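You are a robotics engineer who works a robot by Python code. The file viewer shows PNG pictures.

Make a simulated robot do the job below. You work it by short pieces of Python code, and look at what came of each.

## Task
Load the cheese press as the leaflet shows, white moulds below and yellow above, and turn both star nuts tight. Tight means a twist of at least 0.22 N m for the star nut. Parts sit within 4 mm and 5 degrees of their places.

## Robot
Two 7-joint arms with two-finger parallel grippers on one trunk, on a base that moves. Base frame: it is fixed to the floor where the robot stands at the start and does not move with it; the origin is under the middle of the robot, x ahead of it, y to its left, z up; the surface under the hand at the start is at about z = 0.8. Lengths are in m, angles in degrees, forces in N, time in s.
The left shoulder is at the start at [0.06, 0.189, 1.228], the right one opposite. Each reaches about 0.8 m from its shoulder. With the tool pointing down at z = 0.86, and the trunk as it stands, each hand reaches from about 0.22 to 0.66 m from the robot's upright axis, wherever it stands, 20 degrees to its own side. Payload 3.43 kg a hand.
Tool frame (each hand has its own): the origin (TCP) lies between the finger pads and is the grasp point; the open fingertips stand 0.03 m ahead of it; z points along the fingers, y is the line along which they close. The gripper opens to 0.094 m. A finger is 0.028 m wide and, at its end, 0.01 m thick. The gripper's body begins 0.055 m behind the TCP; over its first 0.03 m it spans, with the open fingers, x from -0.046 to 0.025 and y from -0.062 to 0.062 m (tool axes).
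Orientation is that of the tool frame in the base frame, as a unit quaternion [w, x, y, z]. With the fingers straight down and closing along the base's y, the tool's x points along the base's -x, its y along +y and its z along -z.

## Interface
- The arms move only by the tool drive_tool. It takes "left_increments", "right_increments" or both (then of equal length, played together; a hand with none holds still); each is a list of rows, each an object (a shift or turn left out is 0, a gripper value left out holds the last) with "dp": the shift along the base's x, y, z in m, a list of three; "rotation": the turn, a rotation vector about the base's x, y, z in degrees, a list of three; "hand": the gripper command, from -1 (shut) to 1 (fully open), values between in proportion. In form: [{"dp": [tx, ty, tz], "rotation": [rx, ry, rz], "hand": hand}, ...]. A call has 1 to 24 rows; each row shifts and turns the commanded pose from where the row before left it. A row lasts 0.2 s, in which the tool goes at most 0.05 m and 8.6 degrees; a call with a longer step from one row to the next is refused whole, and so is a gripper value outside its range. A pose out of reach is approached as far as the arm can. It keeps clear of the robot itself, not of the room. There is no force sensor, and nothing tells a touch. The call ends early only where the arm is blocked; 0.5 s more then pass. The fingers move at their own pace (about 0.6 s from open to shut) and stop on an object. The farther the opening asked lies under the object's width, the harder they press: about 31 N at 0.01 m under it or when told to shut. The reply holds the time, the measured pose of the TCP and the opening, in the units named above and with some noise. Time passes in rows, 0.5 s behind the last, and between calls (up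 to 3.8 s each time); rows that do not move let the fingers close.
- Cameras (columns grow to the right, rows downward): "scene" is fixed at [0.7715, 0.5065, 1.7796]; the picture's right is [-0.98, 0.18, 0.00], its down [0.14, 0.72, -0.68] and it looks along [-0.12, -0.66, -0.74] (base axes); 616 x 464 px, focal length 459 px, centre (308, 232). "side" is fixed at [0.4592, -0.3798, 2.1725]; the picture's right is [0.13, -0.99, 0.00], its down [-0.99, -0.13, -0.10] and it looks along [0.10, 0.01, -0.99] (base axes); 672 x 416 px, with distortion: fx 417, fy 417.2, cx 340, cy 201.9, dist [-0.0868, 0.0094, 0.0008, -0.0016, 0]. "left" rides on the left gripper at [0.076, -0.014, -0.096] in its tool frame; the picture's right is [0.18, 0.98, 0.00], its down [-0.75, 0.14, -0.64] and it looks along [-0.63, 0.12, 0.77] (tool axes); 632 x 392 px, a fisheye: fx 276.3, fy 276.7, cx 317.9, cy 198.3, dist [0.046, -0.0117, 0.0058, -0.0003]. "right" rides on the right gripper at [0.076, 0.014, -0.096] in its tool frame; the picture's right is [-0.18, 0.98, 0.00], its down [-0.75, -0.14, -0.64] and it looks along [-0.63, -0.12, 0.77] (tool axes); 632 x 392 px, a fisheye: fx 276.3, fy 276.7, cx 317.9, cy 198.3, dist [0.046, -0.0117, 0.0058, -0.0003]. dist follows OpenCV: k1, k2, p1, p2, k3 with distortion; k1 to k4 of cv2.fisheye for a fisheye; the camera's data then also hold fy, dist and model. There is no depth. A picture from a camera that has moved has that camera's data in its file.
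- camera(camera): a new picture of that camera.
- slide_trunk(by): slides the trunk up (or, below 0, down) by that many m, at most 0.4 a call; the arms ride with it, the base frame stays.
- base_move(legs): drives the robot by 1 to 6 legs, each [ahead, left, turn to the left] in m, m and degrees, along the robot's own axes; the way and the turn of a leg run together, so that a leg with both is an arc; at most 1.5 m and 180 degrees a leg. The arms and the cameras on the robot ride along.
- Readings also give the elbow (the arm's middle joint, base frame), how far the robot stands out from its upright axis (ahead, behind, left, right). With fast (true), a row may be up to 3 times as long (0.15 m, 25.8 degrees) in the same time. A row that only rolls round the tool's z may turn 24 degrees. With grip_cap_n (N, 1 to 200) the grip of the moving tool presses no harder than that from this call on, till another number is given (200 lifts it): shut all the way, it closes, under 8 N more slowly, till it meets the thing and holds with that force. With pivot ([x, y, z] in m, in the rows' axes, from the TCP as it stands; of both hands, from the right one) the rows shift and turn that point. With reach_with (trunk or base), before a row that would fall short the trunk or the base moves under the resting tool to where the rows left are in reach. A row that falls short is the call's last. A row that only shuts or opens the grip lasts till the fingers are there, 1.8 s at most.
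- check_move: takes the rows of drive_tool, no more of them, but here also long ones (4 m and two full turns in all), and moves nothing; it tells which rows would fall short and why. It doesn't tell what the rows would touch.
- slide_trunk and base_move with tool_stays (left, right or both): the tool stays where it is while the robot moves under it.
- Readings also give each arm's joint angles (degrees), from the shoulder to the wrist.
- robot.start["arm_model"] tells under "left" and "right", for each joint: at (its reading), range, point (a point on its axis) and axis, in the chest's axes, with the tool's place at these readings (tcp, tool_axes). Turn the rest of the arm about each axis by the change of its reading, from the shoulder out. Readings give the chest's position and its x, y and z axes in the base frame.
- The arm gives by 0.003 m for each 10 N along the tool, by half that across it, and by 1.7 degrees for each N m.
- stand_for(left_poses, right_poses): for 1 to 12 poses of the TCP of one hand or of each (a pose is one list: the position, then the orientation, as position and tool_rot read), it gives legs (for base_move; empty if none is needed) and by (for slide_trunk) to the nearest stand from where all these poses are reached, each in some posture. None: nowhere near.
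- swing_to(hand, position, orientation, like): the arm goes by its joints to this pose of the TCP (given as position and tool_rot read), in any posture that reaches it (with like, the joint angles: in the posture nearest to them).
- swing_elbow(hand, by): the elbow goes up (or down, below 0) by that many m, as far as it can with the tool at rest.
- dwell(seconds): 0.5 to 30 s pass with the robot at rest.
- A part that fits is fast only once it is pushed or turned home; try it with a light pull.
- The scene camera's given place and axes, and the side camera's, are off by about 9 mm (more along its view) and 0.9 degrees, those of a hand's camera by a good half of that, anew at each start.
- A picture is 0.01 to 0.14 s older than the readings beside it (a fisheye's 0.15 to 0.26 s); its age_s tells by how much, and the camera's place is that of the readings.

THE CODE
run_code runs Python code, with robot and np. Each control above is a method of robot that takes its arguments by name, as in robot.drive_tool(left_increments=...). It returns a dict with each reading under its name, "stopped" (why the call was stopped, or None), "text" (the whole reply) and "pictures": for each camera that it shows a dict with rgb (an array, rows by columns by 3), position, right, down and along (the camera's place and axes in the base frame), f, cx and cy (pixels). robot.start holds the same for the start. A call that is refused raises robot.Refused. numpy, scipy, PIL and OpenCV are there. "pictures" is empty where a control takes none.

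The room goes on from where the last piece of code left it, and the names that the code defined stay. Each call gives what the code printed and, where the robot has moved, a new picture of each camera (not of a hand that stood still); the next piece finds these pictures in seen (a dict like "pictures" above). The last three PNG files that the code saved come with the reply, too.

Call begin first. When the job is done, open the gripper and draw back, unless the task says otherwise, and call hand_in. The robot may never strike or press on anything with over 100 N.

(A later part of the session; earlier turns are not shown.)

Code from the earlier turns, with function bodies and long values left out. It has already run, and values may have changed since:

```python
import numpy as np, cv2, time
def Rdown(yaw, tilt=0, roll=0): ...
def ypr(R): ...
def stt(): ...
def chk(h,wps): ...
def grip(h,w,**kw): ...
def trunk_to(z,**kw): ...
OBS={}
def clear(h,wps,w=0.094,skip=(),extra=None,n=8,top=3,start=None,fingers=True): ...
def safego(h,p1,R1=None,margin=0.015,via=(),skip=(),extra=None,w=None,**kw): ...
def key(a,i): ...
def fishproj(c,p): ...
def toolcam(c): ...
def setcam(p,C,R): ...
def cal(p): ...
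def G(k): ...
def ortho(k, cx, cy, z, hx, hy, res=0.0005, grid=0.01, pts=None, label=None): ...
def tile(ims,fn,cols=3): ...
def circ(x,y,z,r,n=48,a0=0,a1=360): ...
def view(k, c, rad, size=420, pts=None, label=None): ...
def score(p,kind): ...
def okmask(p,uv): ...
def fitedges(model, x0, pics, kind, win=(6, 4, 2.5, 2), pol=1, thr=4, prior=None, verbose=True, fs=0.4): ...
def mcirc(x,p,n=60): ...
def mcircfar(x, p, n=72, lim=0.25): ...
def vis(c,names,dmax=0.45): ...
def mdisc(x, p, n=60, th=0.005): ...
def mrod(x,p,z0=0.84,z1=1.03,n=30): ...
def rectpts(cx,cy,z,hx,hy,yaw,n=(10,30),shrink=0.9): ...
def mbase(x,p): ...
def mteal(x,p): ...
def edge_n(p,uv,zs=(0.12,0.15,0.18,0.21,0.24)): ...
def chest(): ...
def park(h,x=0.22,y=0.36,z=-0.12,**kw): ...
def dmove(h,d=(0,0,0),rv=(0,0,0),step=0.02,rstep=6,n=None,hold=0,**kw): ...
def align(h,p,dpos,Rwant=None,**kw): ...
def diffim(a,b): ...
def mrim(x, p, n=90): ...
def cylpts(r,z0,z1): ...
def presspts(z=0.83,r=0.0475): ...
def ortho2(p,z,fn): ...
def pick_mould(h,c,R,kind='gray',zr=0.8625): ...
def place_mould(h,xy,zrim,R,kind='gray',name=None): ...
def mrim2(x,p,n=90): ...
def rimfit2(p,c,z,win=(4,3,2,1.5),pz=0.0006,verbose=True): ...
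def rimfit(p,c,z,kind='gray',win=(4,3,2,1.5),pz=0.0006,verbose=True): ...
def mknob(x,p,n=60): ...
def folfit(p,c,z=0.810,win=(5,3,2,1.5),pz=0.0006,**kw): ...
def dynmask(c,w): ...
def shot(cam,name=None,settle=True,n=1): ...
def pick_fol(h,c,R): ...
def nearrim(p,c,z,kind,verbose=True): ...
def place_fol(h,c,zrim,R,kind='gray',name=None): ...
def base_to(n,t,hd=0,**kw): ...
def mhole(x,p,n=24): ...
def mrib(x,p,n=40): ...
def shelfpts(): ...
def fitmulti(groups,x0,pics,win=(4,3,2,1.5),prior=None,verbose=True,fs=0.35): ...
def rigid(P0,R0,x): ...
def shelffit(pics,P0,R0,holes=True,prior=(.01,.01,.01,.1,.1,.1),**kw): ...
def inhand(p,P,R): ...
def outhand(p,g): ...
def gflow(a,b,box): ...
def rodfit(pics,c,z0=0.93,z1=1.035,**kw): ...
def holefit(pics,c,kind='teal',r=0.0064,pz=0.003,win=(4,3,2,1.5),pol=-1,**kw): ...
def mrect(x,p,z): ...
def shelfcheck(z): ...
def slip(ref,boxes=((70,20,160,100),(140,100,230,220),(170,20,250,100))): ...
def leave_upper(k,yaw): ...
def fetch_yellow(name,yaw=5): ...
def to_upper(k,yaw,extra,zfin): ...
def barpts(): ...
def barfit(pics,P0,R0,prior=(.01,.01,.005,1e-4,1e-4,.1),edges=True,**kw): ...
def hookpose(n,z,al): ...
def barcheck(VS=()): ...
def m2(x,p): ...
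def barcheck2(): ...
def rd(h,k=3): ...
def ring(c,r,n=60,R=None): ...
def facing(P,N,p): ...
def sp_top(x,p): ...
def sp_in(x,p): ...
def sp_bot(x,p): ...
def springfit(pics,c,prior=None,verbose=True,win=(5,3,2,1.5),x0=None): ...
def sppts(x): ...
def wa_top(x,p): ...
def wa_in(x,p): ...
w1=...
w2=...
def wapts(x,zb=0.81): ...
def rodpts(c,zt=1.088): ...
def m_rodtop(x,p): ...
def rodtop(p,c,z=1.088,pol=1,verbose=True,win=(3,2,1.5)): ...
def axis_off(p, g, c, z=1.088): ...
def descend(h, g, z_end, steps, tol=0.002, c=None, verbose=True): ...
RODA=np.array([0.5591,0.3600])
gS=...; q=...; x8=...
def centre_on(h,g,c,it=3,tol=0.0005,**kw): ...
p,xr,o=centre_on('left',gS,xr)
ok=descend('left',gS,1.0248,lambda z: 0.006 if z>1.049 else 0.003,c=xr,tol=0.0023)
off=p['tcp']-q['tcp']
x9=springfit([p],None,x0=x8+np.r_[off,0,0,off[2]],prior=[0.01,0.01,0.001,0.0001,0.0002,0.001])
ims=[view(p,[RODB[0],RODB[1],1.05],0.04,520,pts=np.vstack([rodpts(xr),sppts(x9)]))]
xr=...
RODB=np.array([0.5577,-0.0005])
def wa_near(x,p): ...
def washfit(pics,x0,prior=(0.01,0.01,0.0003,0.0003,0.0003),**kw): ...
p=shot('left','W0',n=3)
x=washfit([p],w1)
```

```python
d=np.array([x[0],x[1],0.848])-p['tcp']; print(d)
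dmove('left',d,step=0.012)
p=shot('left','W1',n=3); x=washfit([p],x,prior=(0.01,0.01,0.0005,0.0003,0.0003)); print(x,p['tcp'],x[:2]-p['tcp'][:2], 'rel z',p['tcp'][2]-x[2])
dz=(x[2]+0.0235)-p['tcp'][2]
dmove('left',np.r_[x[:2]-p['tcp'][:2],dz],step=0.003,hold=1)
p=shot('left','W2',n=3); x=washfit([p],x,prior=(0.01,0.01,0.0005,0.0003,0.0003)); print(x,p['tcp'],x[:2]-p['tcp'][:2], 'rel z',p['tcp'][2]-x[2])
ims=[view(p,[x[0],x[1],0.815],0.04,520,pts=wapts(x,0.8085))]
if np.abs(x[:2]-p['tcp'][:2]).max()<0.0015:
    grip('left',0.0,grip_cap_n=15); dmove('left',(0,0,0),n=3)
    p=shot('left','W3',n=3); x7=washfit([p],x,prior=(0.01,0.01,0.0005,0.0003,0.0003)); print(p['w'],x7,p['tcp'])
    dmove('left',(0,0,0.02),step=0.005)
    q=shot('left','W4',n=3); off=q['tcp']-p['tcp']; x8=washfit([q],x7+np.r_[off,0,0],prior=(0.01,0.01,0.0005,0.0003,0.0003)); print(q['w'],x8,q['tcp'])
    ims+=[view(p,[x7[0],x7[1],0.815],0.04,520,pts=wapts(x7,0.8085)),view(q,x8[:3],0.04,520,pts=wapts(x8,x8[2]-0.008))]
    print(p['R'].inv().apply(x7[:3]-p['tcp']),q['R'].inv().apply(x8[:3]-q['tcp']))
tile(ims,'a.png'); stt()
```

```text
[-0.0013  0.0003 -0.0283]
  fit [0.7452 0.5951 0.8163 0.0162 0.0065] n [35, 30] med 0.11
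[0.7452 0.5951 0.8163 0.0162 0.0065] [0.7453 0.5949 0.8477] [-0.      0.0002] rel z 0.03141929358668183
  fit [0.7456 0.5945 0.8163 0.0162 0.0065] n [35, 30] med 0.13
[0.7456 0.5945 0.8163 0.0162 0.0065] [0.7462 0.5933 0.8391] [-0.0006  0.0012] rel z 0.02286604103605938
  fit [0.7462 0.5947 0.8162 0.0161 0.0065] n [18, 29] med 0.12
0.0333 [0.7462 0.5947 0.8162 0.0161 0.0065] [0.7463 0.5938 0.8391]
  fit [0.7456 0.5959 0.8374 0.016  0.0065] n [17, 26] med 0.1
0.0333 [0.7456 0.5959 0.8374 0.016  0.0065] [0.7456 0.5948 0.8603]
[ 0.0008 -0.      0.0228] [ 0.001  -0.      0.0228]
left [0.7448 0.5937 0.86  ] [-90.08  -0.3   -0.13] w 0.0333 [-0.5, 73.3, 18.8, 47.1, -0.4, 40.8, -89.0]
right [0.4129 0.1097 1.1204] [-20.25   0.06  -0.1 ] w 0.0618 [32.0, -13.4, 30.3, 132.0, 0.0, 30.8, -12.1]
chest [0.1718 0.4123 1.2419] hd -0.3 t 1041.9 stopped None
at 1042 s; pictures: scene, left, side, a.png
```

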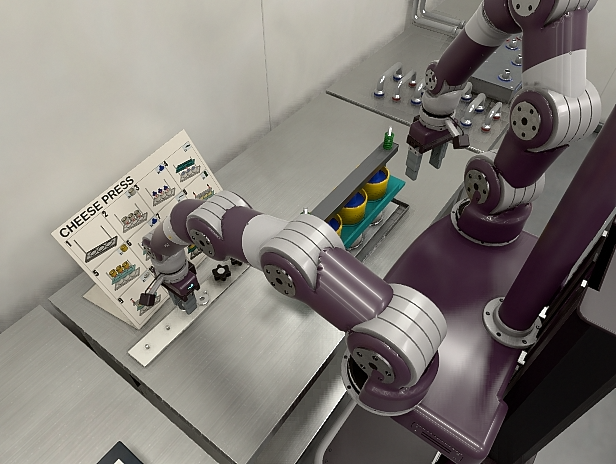

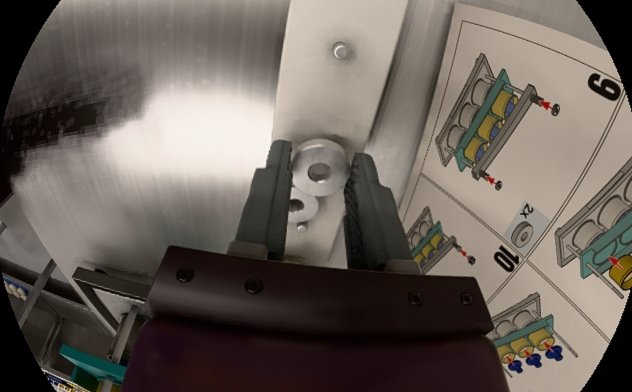

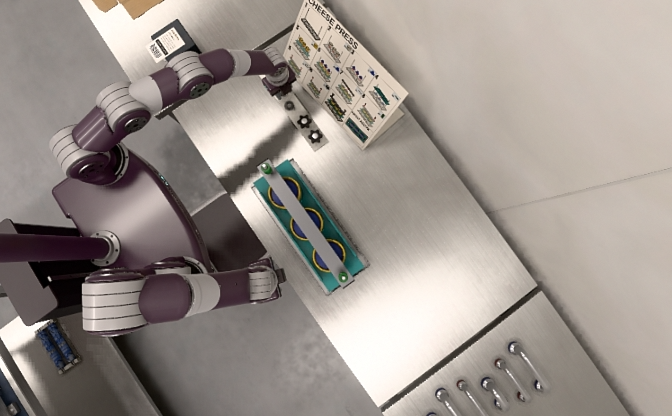

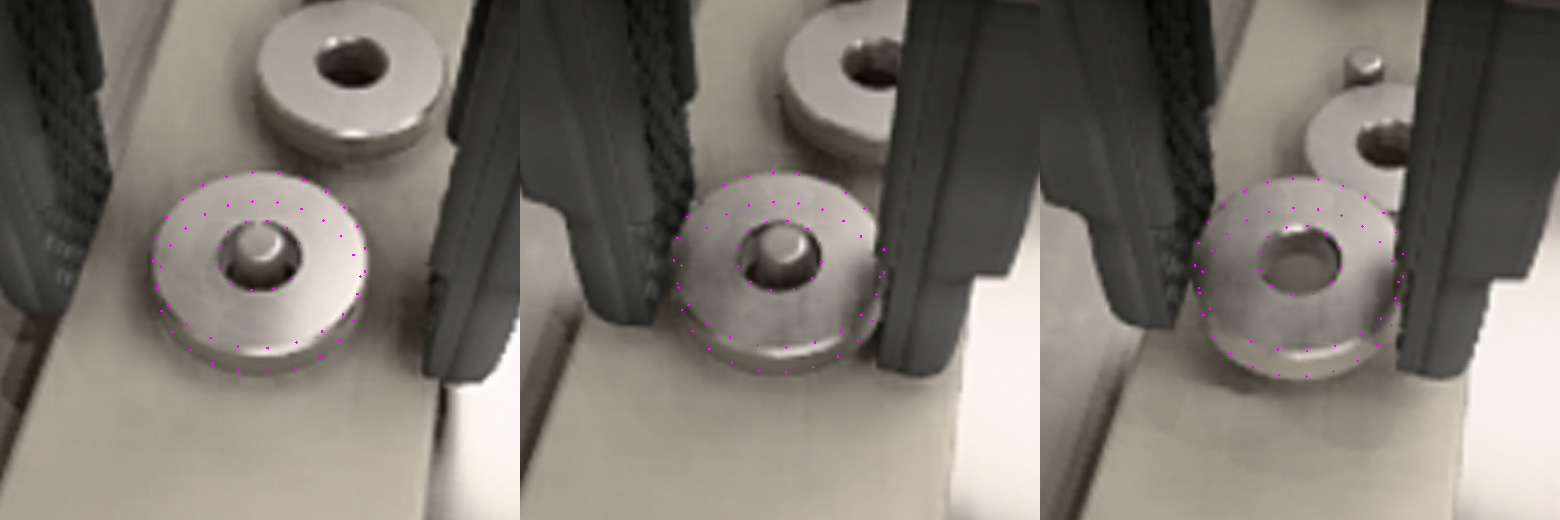

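```python
OBS.pop('Wa1')
gW=q['R'].inv().apply(x8[:3]-q['tcp'])+np.array([0,0,0.0082]); print(gW)
dmove('left',(0,0,0.06),step=0.02)
print(safego('left',np.array([0.66,0.58,1.08]),Rdown(-90)))
trunk_to(1.35)
print(safego('left',np.array([RODA[0],RODA[1]-0.001,1.18]),Rdown(-90)))
p,xr,o=centre_on('left',gW,RODA)
t0=p['tcp']+p['R'].apply(gW-[0,0,0.0082]); xw=washfit([p],np.r_[t0,0.016,0.0065],prior=(0.01,0.01,0.0002,0.0003,0.0003)); print(p['R'].inv().apply(xw[:3]-p['tcp']))
tile([view(p,[RODA[0],RODA[1],1.115],0.045,700,pts=np.vstack([rodpts(xr),wapts(xw,xw[2]-0.008)]))],'a.png'); stt()
```

```text
[ 0.001 -0.     0.031]
True
True
rod [0.5587 0.3591 1.088  0.0041] off [-1.47  0.91] [-89.95   0.3   -0.02] 1.15
rod [0.5591 0.3597 1.088  0.0041] off [ 0.75 -0.04] [-89.94   0.28   0.05] 1.1495
rod [0.5591 0.3596 1.088  0.004 ] off [ 0.73 -0.05] [-89.94   0.28   0.05] 1.1496
  fit [0.5583 0.3598 1.1578 0.0164 0.0064] n [18, 29] med 0.19
[ 0.001  -0.      0.0228]
left [0.5575 0.3589 1.1802] [-90.04   0.26   0.02] w 0.0333 [-36.2, 21.5, 28.9, 89.3, 0.3, 40.0, -53.8]
right [0.412  0.1083 1.2279] [-20.25   0.1    0.06] w 0.0618 [31.9, -13.6, 29.9, 131.9, 0.0, 31.5, -12.0]
chest [0.1721 0.4109 1.3474] hd -0.3 t 1052.1 stopped None
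at 1052 s; pictures: scene, right, left, side, a.png
```

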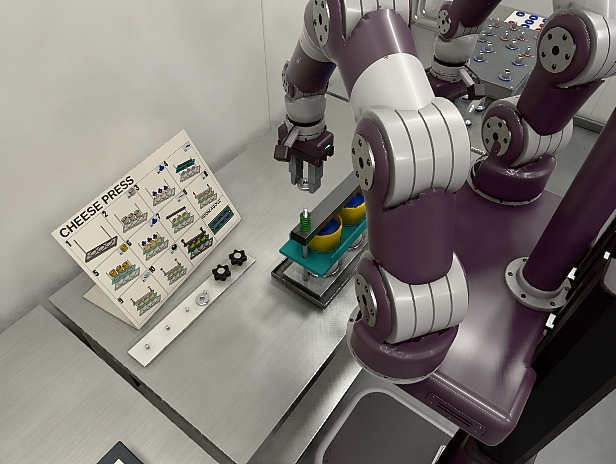

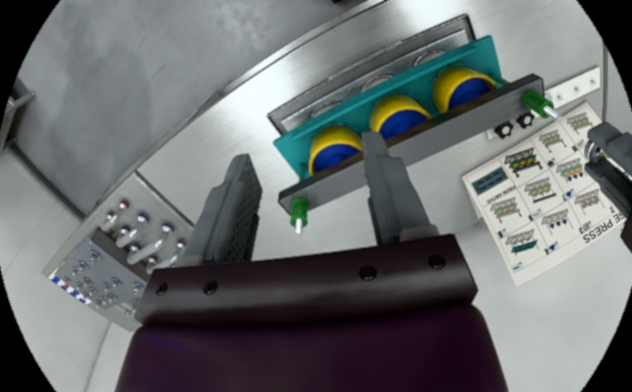

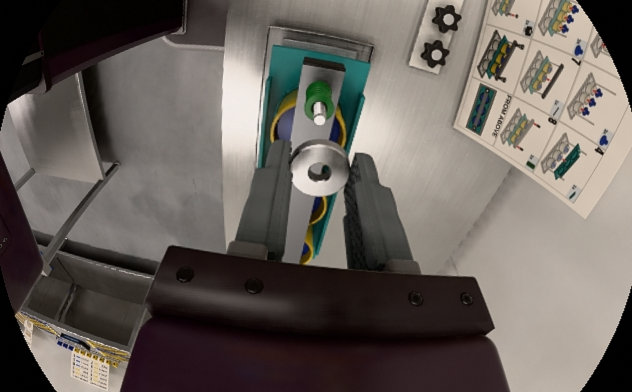

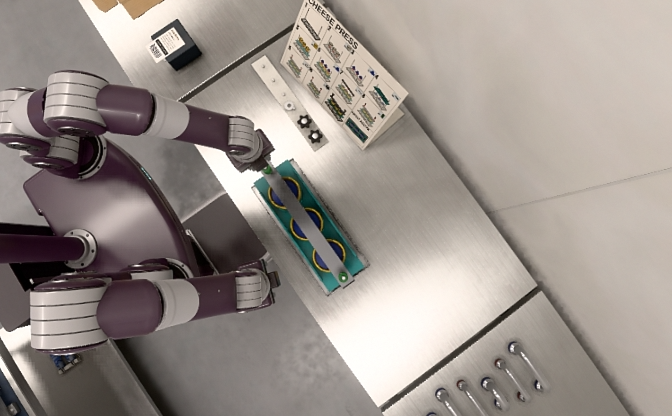

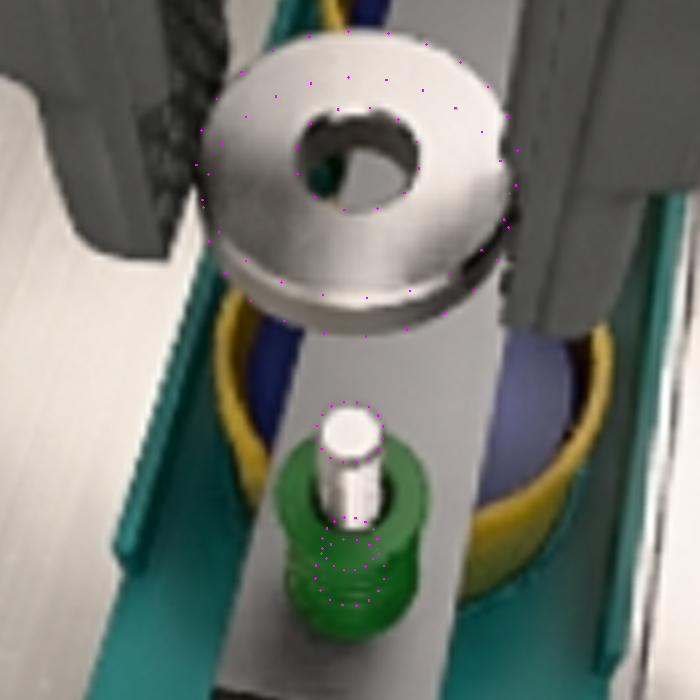

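```python
dmove('left',(0,0,-0.010),step=0.005)
p,xr,o=centre_on('left',gW,RODA,it=1,tol=1)
dmove('left',np.r_[o*0.7,-0.03],step=0.01)
bs=[]
for i in range(4):
    dmove('left',(0,0,-0.004),n=1,hold=1); p=shot('left',settle=False); b=p['tcp']+p['R'].apply(gW); bs.append(b); print(b,((b[:2]-RODA)*1000).round(1))
print((np.mean(bs,0)[:2]-xr[:2])*1000)
p=shot('left','WA1',n=3); t0=p['tcp']+p['R'].apply(gW-[0,0,0.0082]); xw=np.r_[t0,0.0163,0.0064]
tile([view(p,[RODA[0],RODA[1],1.085],0.03,700,pts=np.vstack([ring([xr[0],xr[1],1.088],0.004,16)[0],wapts(xw,xw[2]-0.008),ring([RODA[0],RODA[1],1.0255],0.012,24)[0]]))],'a.png'); stt()
```

```text
rod [0.5589 0.3598 1.088  0.004 ] off [ 0.76 -0.73] [-89.93   0.25   0.07] 1.139
[0.5592 0.3594 1.1058] [ 0.1 -0.6]
[0.5587 0.3604 1.1008] [-0.4  0.4]
[0.5588 0.3591 1.0981] [-0.3 -0.9]
[0.5592 0.3601 1.0928] [0.1 0.1]
[ 0.0402 -0.0233]
left [0.5579 0.3592 1.1241] [-90.04   0.26   0.02] w 0.0333 [-36.1, 27.6, 32.2, 87.4, 0.4, 32.5, -54.0]
right [0.4121 0.1082 1.2279] [-20.25   0.1    0.06] w 0.0618 [31.9, -13.6, 29.9, 131.9, 0.0, 31.5, -12.0]
chest [0.1722 0.4109 1.3474] hd -0.3 t 1058.6 stopped None
at 1059 s; pictures: scene, left, side, a.png
```

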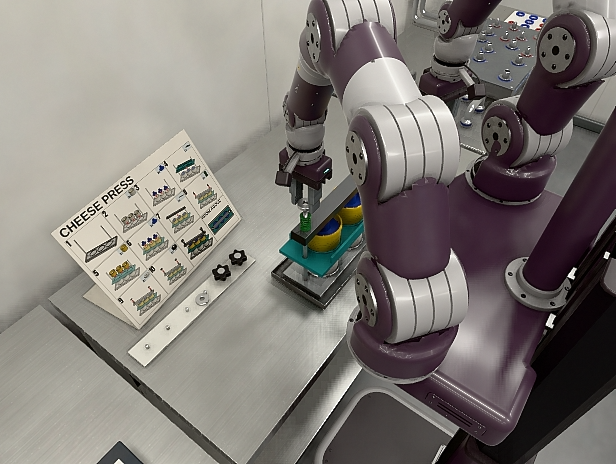

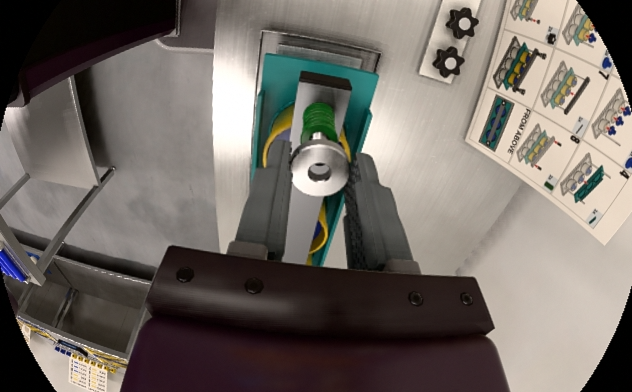

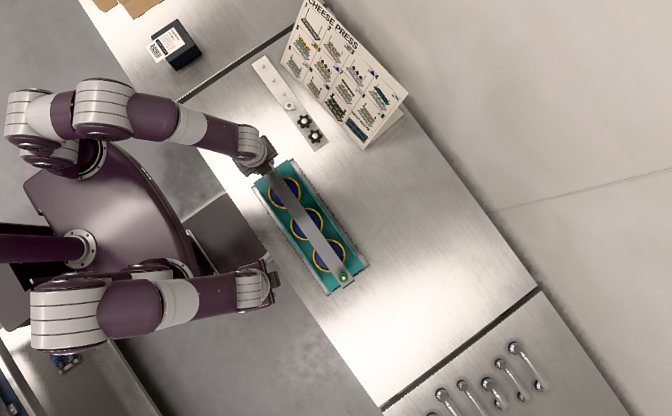

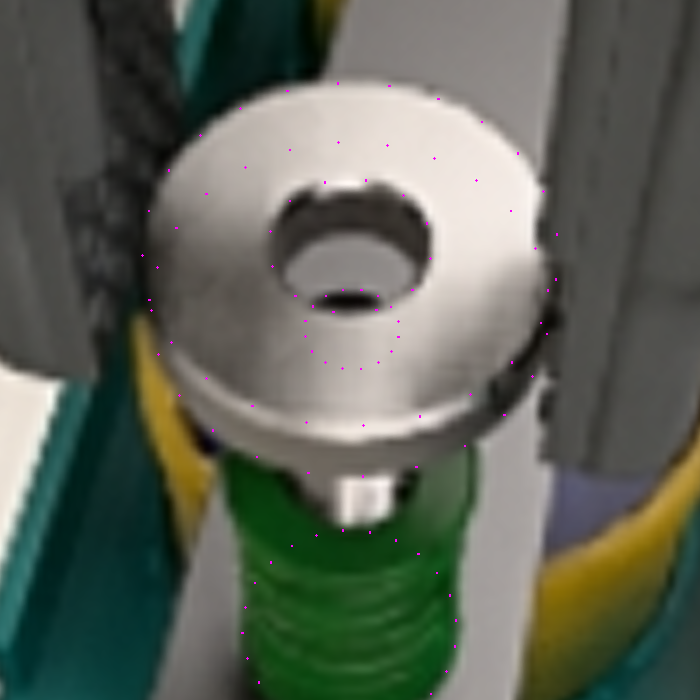

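```python
def washer_down(c,xr,nm):
    ok=descend('left',gW,1.080,lambda z:0.0025,c=xr)
    p=shot('left',nm+'2',n=3); t0=p['tcp']+p['R'].apply(gW-[0,0,0.0082]); xw=np.r_[t0,0.0163,0.0064]
    ims=[view(p,[c[0],c[1],1.08],0.03,520,pts=np.vstack([ring([xr[0],xr[1],1.088],0.004,16)[0],wapts(xw,xw[2]-0.008)]))]
    xf=washfit([p],xw,prior=(0.01,0.01,0.0002,0.0003,0.0003)); sl=np.linalg.norm(xf[:3]-xw[:3]); print('slip',sl)
    if ok and sl<0.0012:
        ok=descend('left',gW,1.0652,lambda z:0.003,c=xr,tol=0.0023)
        p=shot('left',nm+'3',n=3); t0=p['tcp']+p['R'].apply(gW-[0,0,0.0082]); xw=np.r_[t0,0.0163,0.0064]
        ims.append(view(p,[c[0],c[1],1.07],0.03,520,pts=np.vstack([ring([xr[0],xr[1],1.088],0.004,16)[0],wapts(xw,xw[2]-0.008)])))
        if ok:
            grip('left',0.05); dmove('left',(0,0,0.045),step=0.015)
            p=shot('left',nm+'4',n=3); xr2=rodtop(p,c); xf=washfit([p],np.r_[c,1.073,0.0163,0.0064],prior=(0.01,0.01,0.001,0.0001,0.0003))
            ims.append(view(p,[c[0],c[1],1.07],0.03,520,pts=np.vstack([ring([xr2[0],xr2[1],1.088],0.004,16)[0],wapts(xf,xf[2]-0.008)])))
    tile(ims,'a.png'); stt()
washer_down(RODA,xr,'WA')
```

```text
True [0.5588 0.3594 1.0919] 1.0904 err 1.5 [-0.2 -0.3] [-89.99   0.26   0.09] 0.0333
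True [0.5588 0.3608 1.0885] 1.0879 err -0.2 [-0.1  1. ] [-89.95   0.23   0.06] 0.0333
True [0.5595 0.3599 1.0865] 1.0854 err 0.6 [0.6 0.1] [-89.9    0.23   0.14] 0.0333
True [0.5576 0.3593 1.0838] 1.0829 err 0.1 [-1.4 -0.4] [-90.01   0.13   0.06] 0.0333
True [0.5579 0.3597 1.0808] 1.0804 err -0.5 [-1.  -0.1] [-90.02   0.19   0.05] 0.0333
True [0.5589 0.3597 1.081 ] 1.08 err 0.2 [-0.1 -0.1] [-89.98   0.23   0.07] 0.0333
  fit [0.5589 0.3597 1.0893 0.0163 0.0064] n [17, 30] med 0.12
slip 5.416703877392984e-05
True [0.559  0.3605 1.0772] 1.0781 err -0.9 [0.1 0.7] [-89.97   0.28   0.07] 0.0333
True [0.5585 0.3602 1.0753] 1.0751 err 0.7 [-0.4  0.5] [-89.99   0.27   0.02] 0.0333
True [0.5585 0.361  1.0703] 1.0721 err -1.8 [-0.4  1.2] [-90.01   0.22   0.02] 0.0333
True [0.5589 0.3595 1.0682] 1.0691 err -0.4 [-0.1 -0.2] [-90.     0.2   -0.04] 0.0333
True [0.5587 0.3598 1.0652] 1.0661 err -0.0 [-0.3  0. ] [-90.01   0.24   0.05] 0.0333
True [0.5597 0.36   1.0649] 1.0652 err 0.6 [0.8 0.2] [-90.02   0.25   0.09] 0.0333
  fit [0.5599 0.3606 1.088  0.0037] n [25] med 0.06
  fit [0.5597 0.3605 1.0732 0.0163 0.0065] n [35, 25] med 0.14
left [0.5581 0.3589 1.1405] [-90.04   0.11  -0.04] w 0.0503 [-36.2, 25.6, 31.3, 88.1, 0.3, 34.7, -53.8]
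right [0.412  0.1083 1.228 ] [-20.25   0.1    0.06] w 0.0618 [31.9, -13.6, 29.9, 131.9, 0.0, 31.5, -12.0]
chest [0.1721 0.4109 1.3474] hd -0.3 t 1069.5 stopped None
at 1070 s; pictures: scene, left, side, a.png
```

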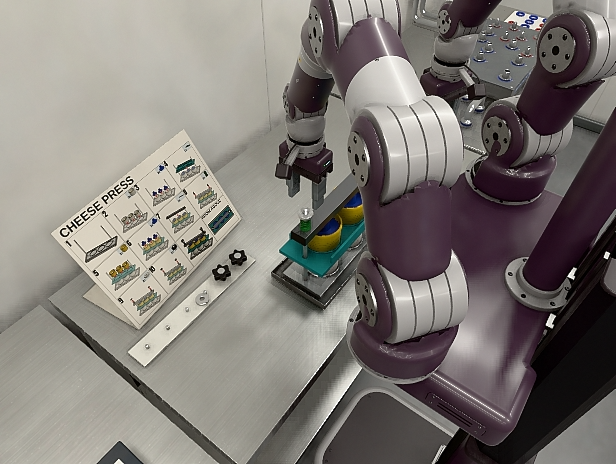

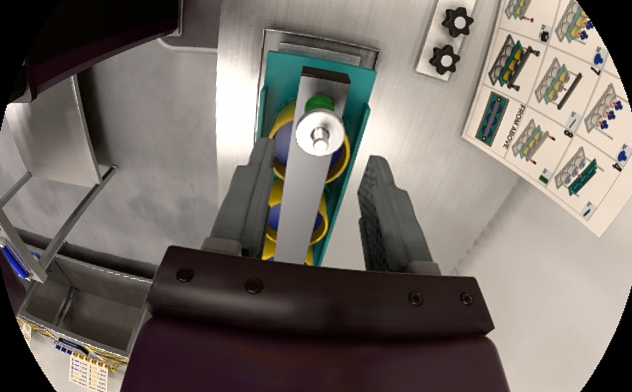

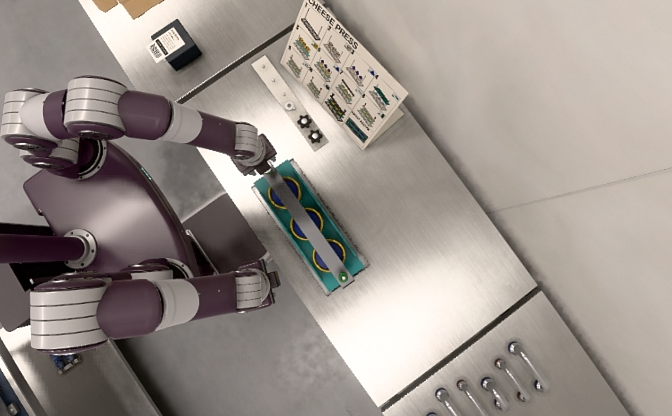

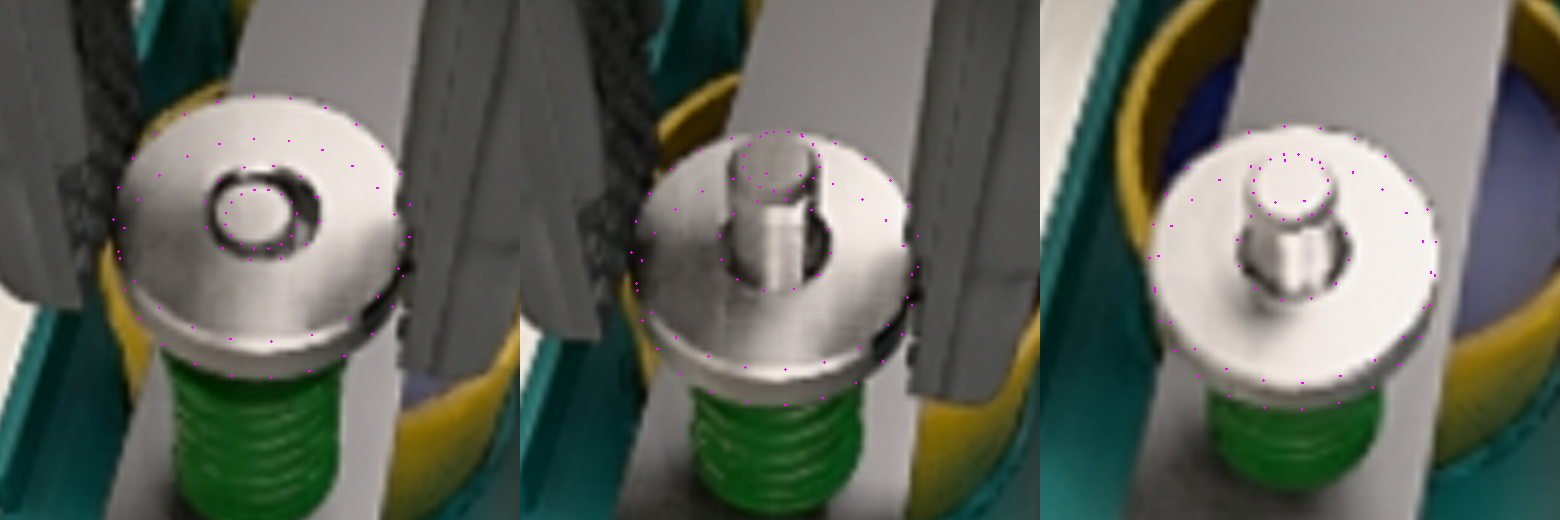

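```python
OBS['SA']=('cyl',RODA[0],RODA[1],0.017,0.8,1.074)
dmove('left',(0,0,0.04))
print(safego('left',np.array([0.66,0.57,1.18]),Rdown(-90))); trunk_to(1.24)
grip('left',0.052)
print(safego('left',np.array([0.73,0.552,0.95]),Rdown(-90)))
print(safego('left',np.array([w2[0],w2[1],0.875]),Rdown(-90),margin=0.01))
p=shot('left','W0',n=3); x=washfit([p],np.r_[w2[:2],0.8162,0.0162,0.0065]); print(x-w2,p['tcp'],ypr(p['R']))
ims=[view(p,[w2[0],w2[1],0.815],0.04,400,pts=wapts(x,0.8085))]
if np.abs(x-w2)[:2].max()<0.003:
    dmove('left',np.array([x[0],x[1],0.848])-p['tcp'],step=0.012)
    p=shot('left','W1',n=3); x=washfit([p],x,prior=(0.01,0.01,0.0005,0.0003,0.0003)); print(x,p['tcp'],x[:2]-p['tcp'][:2], 'rel z',p['tcp'][2]-x[2])
    dz=(x[2]+0.0235)-p['tcp'][2]
    dmove('left',np.r_[x[:2]-p['tcp'][:2],dz],step=0.003,hold=1)
    p=shot('left','W2',n=3); x=washfit([p],x,prior=(0.01,0.01,0.0005,0.0003,0.0003)); print(x,p['tcp'],x[:2]-p['tcp'][:2], 'rel z',p['tcp'][2]-x[2])
    ims+=[view(p,[x[0],x[1],0.815],0.04,400,pts=wapts(x,0.8085))]
    if np.abs(x[:2]-p['tcp'][:2]).max()<0.0016:
        grip('left',0.0,grip_cap_n=15); dmove('left',(0,0,0),n=3)
        p=shot('left','W3',n=3); x7=washfit([p],x,prior=(0.01,0.01,0.0005,0.0003,0.0003)); print(p['w'],x7,p['tcp'])
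        dmove('left',(0,0,0.02),step=0.005)
        q=shot('left','W4',n=3); off=q['tcp']-p['tcp']; x8=washfit([q],x7+np.r_[off,0,0],prior=(0.01,0.01,0.0005,0.0003,0.0003)); print(q['w'],x8,q['tcp'])
        ims+=[view(p,[x7[0],x7[1],0.815],0.04,400,pts=wapts(x7,0.8085)),view(q,x8[:3],0.04,400,pts=wapts(x8,x8[2]-0.008))]
        print(p['R'].inv().apply(x7[:3]-p['tcp']),q['R'].inv().apply(x8[:3]-q['tcp']))
tile(ims,'a.png',cols=4); stt()
```

```text
True
True
True
  fit [0.737  0.5519 0.8162 0.0161 0.0064] n [35, 30] med 0.1
[-0.0001  0.0009  0.0006 -0.0005  0.0002] [0.738  0.5511 0.874 ] [-90.0497  -0.0787   0.0459]
  fit [0.7376 0.5507 0.8162 0.0163 0.0064] n [35, 28] med 0.11
[0.7376 0.5507 0.8162 0.0163 0.0064] [0.7366 0.5512 0.8504] [ 0.0009 -0.0005] rel z 0.034123053461201924
  fit [0.7372 0.5507 0.8162 0.0164 0.0063] n [35, 27] med 0.15
[0.7372 0.5507 0.8162 0.0164 0.0063] [0.737  0.5507 0.839 ] [0.0002 0.0001] rel z 0.022742590512665584
  fit [0.7373 0.5505 0.8162 0.0163 0.0063] n [18, 28] med 0.15
0.0332 [0.7373 0.5505 0.8162 0.0163 0.0063] [0.7372 0.5506 0.839 ]
  fit [0.7377 0.551  0.835  0.0162 0.0065] n [18, 26] med 0.15
0.0332 [0.7377 0.551  0.835  0.0162 0.0065] [0.7375 0.5512 0.8578]
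[-0.0002 -0.      0.0228] [-0.0003  0.0001  0.0228]
left [0.7365 0.5511 0.8578] [-89.93  -0.19   0.45] w 0.0332 [-5.5, 71.4, 20.7, 49.0, -0.4, 38.5, -84.0]
right [0.4113 0.1098 1.1195] [-20.25   0.06  -0.1 ] w 0.0618 [31.9, -13.4, 30.2, 132.0, 0.0, 30.9, -12.0]
chest [0.1726 0.4114 1.242 ] hd -0.3 t 1087.1 stopped None
at 1087 s; pictures: scene, right, left, side, a.png
```

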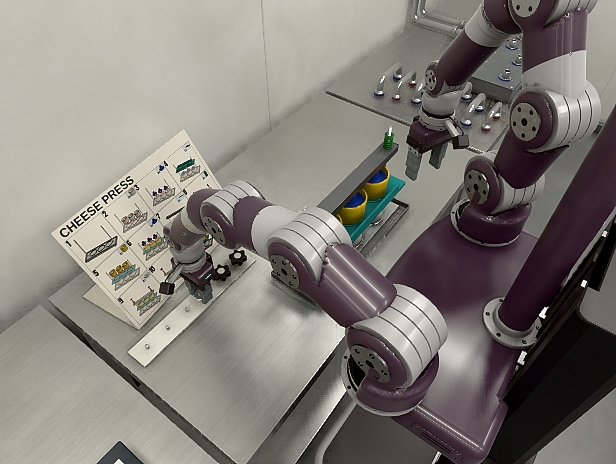

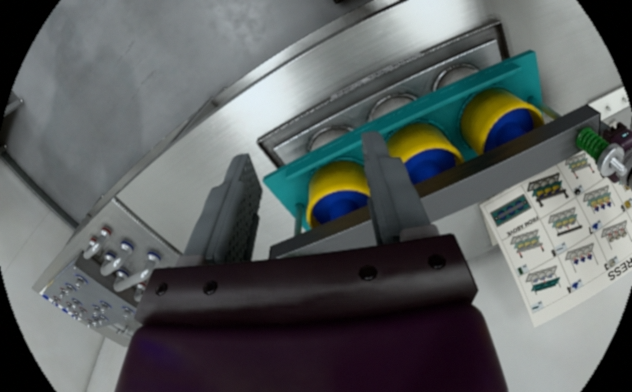

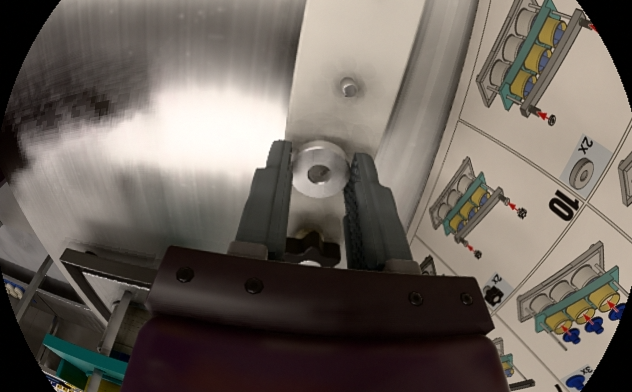

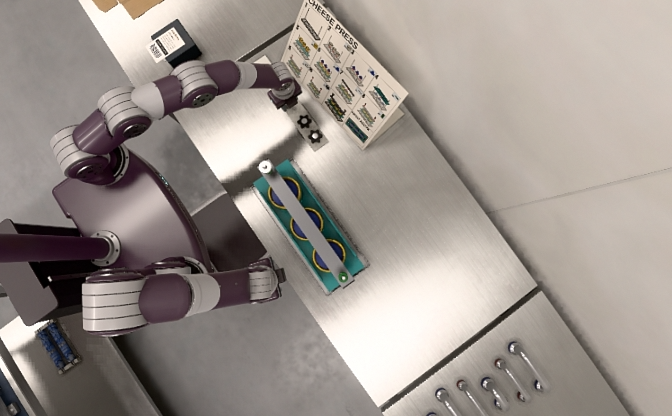

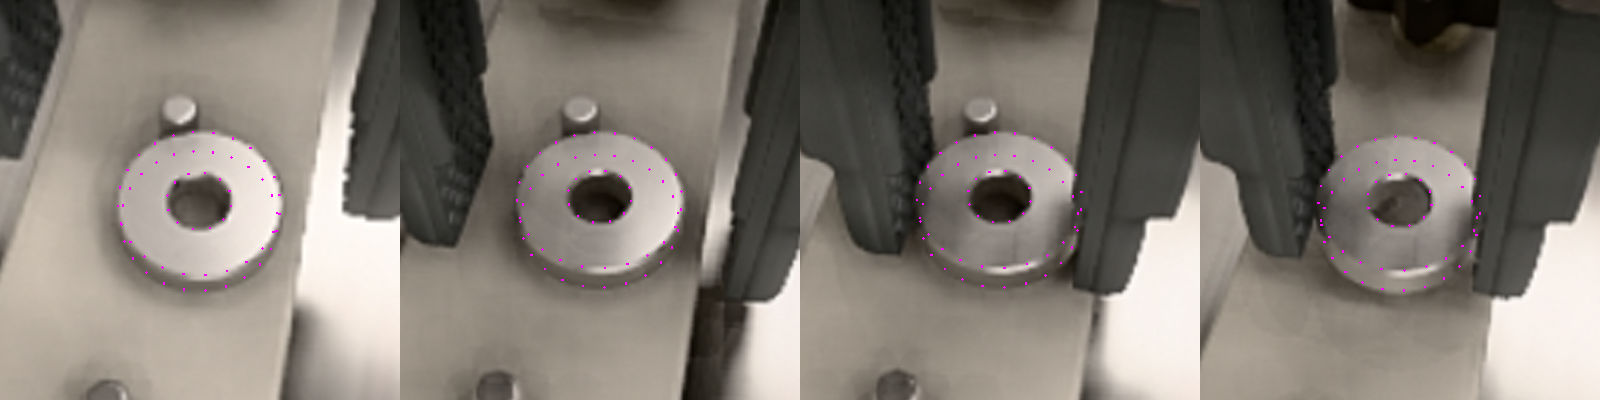

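```python
OBS.pop('Wa2')
gW=q['R'].inv().apply(x8[:3]-q['tcp'])+np.array([0,0,0.0082]); print(gW)
dmove('left',(0,0,0.06),step=0.02)
print(safego('left',np.array([0.66,0.56,1.08]),Rdown(-90)))
trunk_to(1.35)
print(safego('left',np.array([0.56,0.44,1.20]),Rdown(-90)))
base_to(0.165,0.08,0)
print(safego('left',np.array([RODB[0],RODB[1],1.178]),Rdown(-90)))
p,xr,o=centre_on('left',gW,RODB,it=1)
dmove('left',(0,0,-0.006),step=0.005)
p,xr,o=centre_on('left',gW,RODB,it=1,tol=1)
t0=p['tcp']+p['R'].apply(gW-[0,0,0.0082]); xw=washfit([p],np.r_[t0,0.016,0.0065],prior=(0.01,0.01,0.0002,0.0003,0.0003)); print(p['R'].inv().apply(xw[:3]-p['tcp']))
ims=[view(p,[RODB[0],RODB[1],1.115],0.045,600,pts=np.vstack([rodpts(xr),wapts(xw,xw[2]-0.008)]))]
if np.abs(o).max()<0.002:
    dmove('left',np.r_[o*0.7,-0.03],step=0.01)
    bs=[]
    for i in range(4):
        dmove('left',(0,0,-0.004),n=1,hold=1); p=shot('left',settle=False); b=p['tcp']+p['R'].apply(gW); bs.append(b); print(b,((b[:2]-RODB)*1000).round(1))
    print((np.mean(bs,0)[:2]-xr[:2])*1000)
    p=shot('left','WB1',n=3); t0=p['tcp']+p['R'].apply(gW-[0,0,0.0082]); xw=np.r_[t0,0.0163,0.0064]
    ims.append(view(p,[RODB[0],RODB[1],1.085],0.03,600,pts=np.vstack([ring([xr[0],xr[1],1.088],0.004,16)[0],wapts(xw,xw[2]-0.008),ring([RODB[0],RODB[1],1.0255],0.012,24)[0]])))
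tile(ims,'a.png'); stt()
```

```text
[-0.0003  0.0001  0.031 ]
True
True
True
rod [ 0.5586 -0.0007  1.088   0.0039] off [0.55 0.2 ] [-90.11   0.11  -0.07] 1.1462
rod [0.5581 0.     1.088  0.0039] off [-0.95  1.11] [-90.09   0.03  -0.12] 1.1398
  fit [ 0.5587 -0.      1.148   0.0171  0.0062] n [17, 20] med 0.25
[ 0.0007 -0.0002  0.0228]
[ 0.5577 -0.0006  1.1056] [ 0.  -0.1]
[ 0.5584 -0.0001  1.1018] [0.7 0.4]
[ 0.5578 -0.0002  1.0974] [0.1 0.3]
[ 0.5588 -0.0004  1.0946] [1.1 0.1]
[ 0.1093 -0.3408]
left [0.557  0.0002 1.1257] [-90.18   0.06  -0.15] w 0.0332 [-38.4, 31.4, 30.4, 81.8, 0.2, 36.3, -51.0]
right [ 0.4018 -0.2213  1.2278] [-20.67   0.25   0.03] w 0.0618 [31.7, -13.3, 29.5, 132.1, 0.0, 31.4, -11.7]
chest [0.1639 0.0833 1.3475] hd -1.0 t 1106.0 stopped None
at 1106 s; pictures: scene, right, left, side, a.png
```

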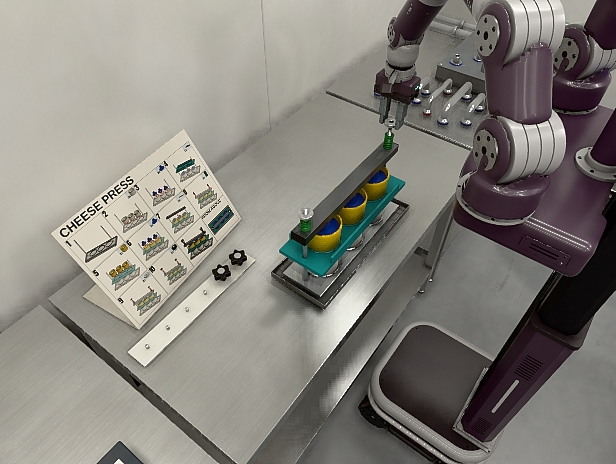

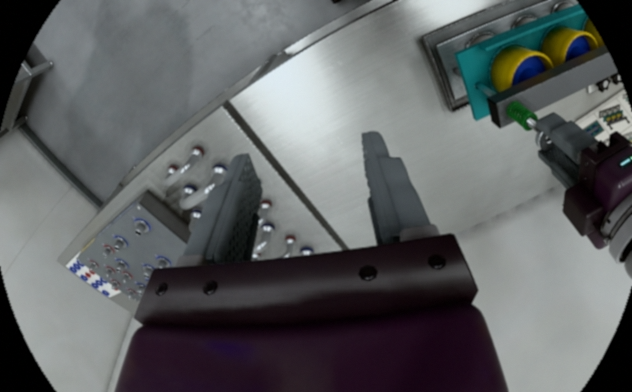

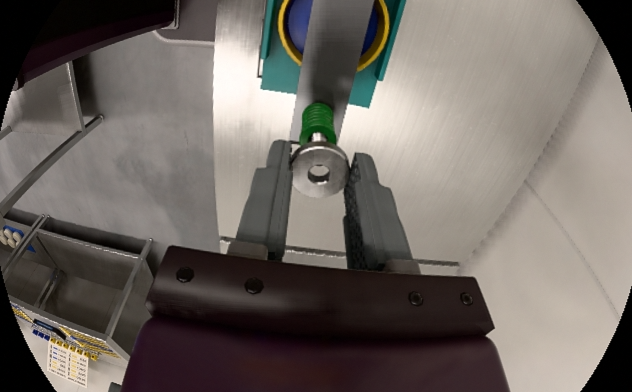

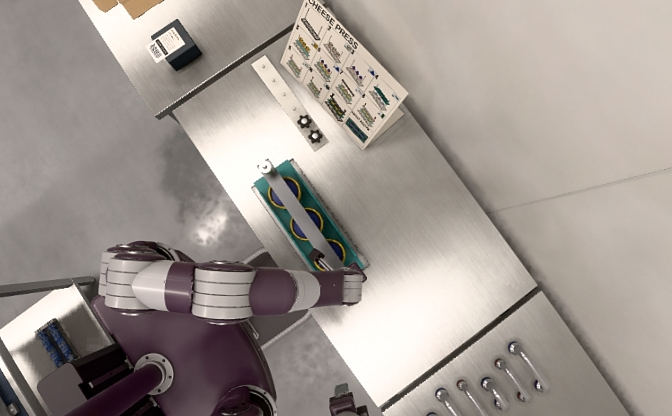

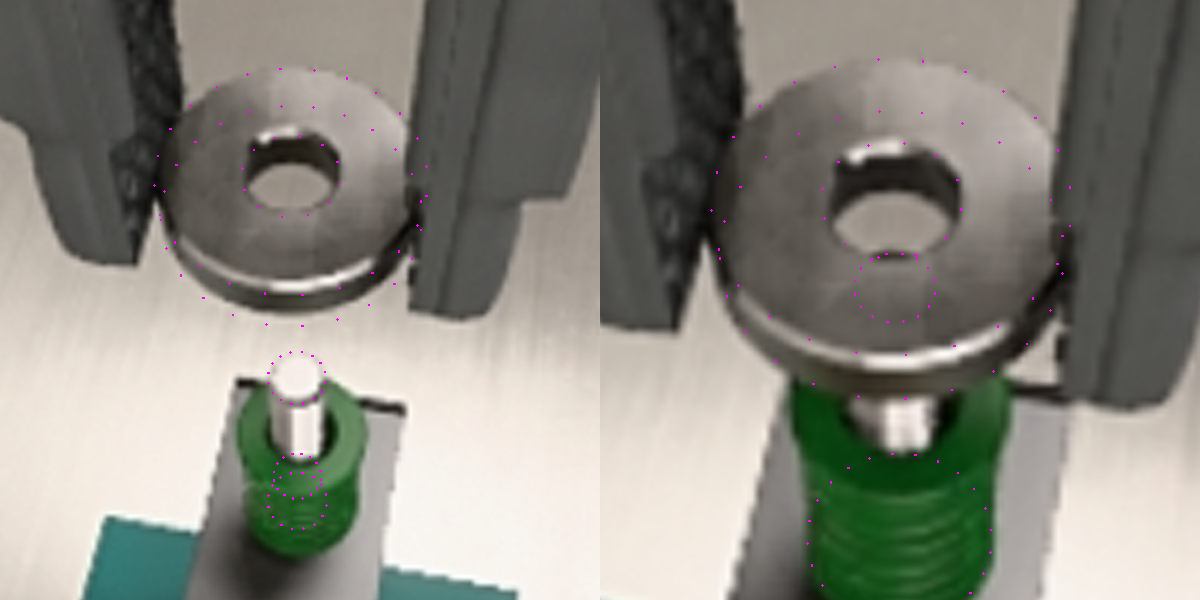

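```python
dmove('left',(0.0002,0.0002,0),n=1)
washer_down(RODB,xr,'WB')
```

```text
True [0.5587 0.0003 1.0903] 1.092 err -1.7 [0.6 0.3] [-90.11   0.05  -0.12] 0.0332
True [ 0.558  -0.001   1.0888] 1.0895 err 0.1 [-0.1 -1. ] [-90.09   0.04  -0.06] 0.0332
True [0.5582 0.0005 1.0857] 1.087 err -0.6 [0.2 0.5] [-90.12  -0.05  -0.07] 0.0332
True [ 0.5591 -0.0008  1.0839] 1.0845 err 0.4 [ 1.  -0.8] [-90.09  -0.09  -0.09] 0.0332
True [ 0.5582 -0.0002  1.0816] 1.082 err 0.3 [ 0.1 -0.2] [-90.13   0.07  -0.06] 0.0332
True [ 0.5575 -0.      1.0793] 1.08 err -0.0 [-0.6 -0. ] [-90.1    0.07  -0.1 ] 0.0332
  fit [0.5573 0.0004 1.0875 0.0165 0.006 ] n [17, 30] med 0.31
slip 0.00045019683405822243
True [ 0.5587 -0.0003  1.0758] 1.0763 err -0.5 [ 0.6 -0.3] [-90.12   0.07  -0.06] 0.0332
True [ 0.5579 -0.0005  1.073 ] 1.0733 err -0.1 [-0.2 -0.5] [-90.11   0.02  -0.07] 0.0332
True [ 0.5592 -0.0009  1.0699] 1.0703 err -0.0 [ 1.1 -0.9] [-90.1    0.06  -0.11] 0.0332
True [0.5589 0.0001 1.0668] 1.0673 err -0.1 [0.8 0.1] [-90.09  -0.    -0.02] 0.0332
True [ 0.5584 -0.      1.0652] 1.0652 err 0.4 [ 0.3 -0. ] [-90.05   0.06  -0.11] 0.0332
  fit [ 0.5583 -0.0002  1.088   0.0037] n [23] med 0.09
  fit [0.5581 0.0002 1.0725 0.0162 0.0065] n [34, 28] med 0.22
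left [ 0.5569 -0.0003  1.141 ] [-90.18  -0.04  -0.11] w 0.0503 [-38.5, 29.6, 29.7, 82.6, 0.1, 38.1, -51.0]
right [ 0.4018 -0.2212  1.2278] [-20.67   0.25   0.03] w 0.0618 [31.7, -13.3, 29.5, 132.1, 0.0, 31.4, -11.7]
chest [0.1638 0.0833 1.3475] hd -1.0 t 1115.8 stopped None
at 1116 s; pictures: scene, left, side, a.png
```

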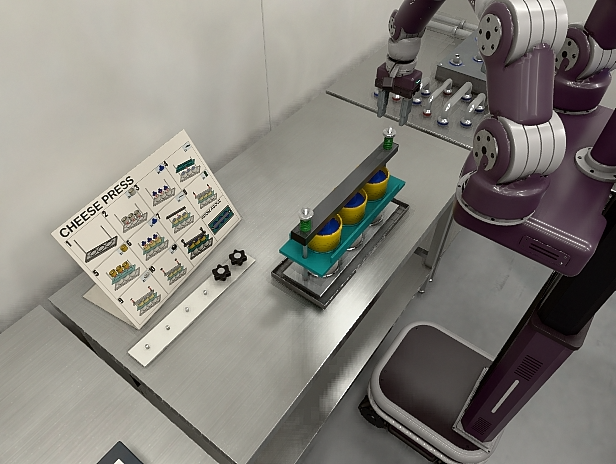

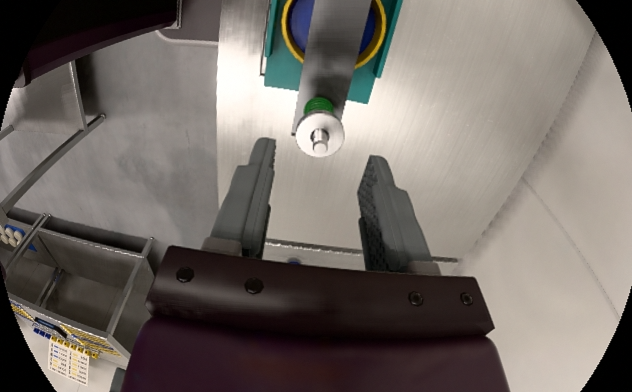

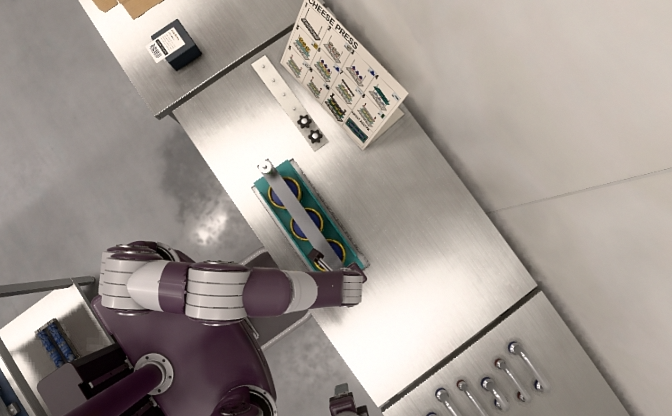

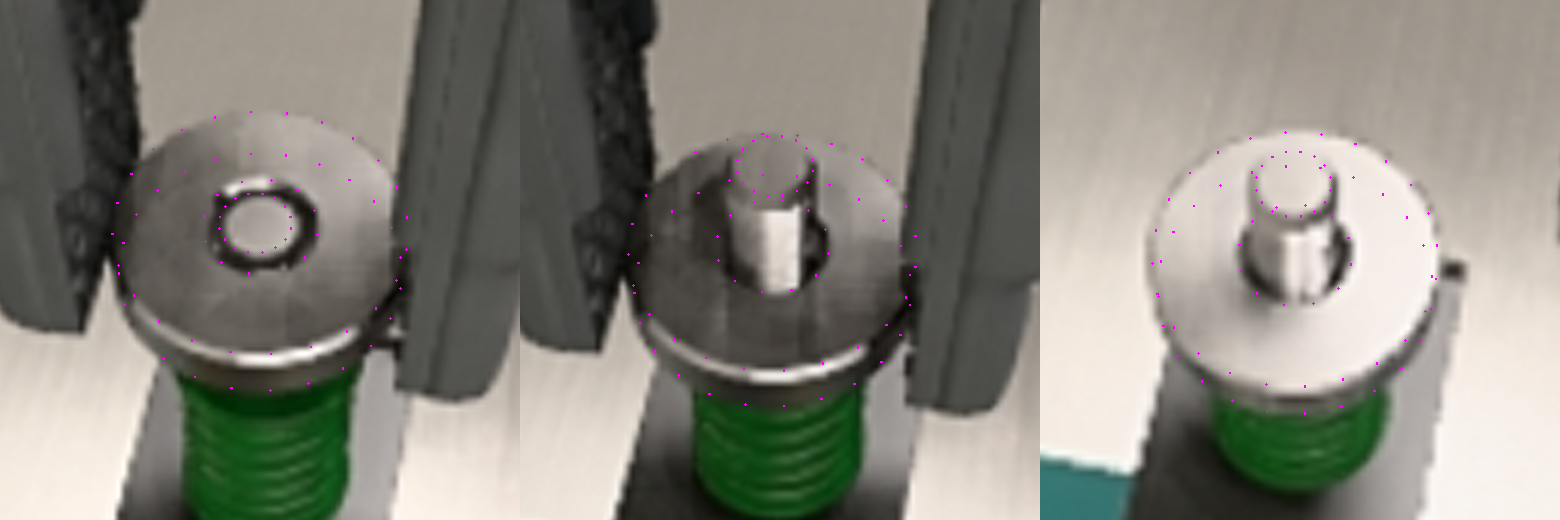

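```python
RODB=np.array([0.5580,-0.0003]); OBS['SB']=('cyl',RODB[0],RODB[1],0.017,0.8,1.074)
dmove('left',(0,0,0.06))
print(safego('left',np.array([0.53,0.20,1.21]),Rdown(-90)))
base_to(0.172,0.33,0)
print(safego('left',np.array([0.68,0.52,1.19]),Rdown(-90))); trunk_to(1.25)
grip('left',0.094)
print(clear('left',[(np.array([0.735,0.50,0.93]),Rdown(-90))]))
print(chk('left',[(np.array([0.735,0.50,0.93]),Rdown(-90))]))
stt()
```

```text
True
True
[('N1', 0.0614), ('leaflet', 0.0753), ('N2', 0.0836)]
{'stopped': None, 'text': 'every row is in reach', 'every row is in reach': '', 'pictures': {}}
left [0.6785 0.5167 1.0928] [-90.29   0.21  -0.08] w 0.094 [-0.6, 28.8, 24.8, 78.6, 0.1, 47.8, -89.9]
right [0.4142 0.0316 1.129 ] [-19.84   0.16  -0.03] w 0.0618 [31.7, -13.4, 29.7, 132.1, 0.0, 31.3, -11.8]
chest [0.1729 0.3321 1.2495] hd 0.1 t 1129.0 stopped None
at 1129 s; pictures: scene, right, left, side
```

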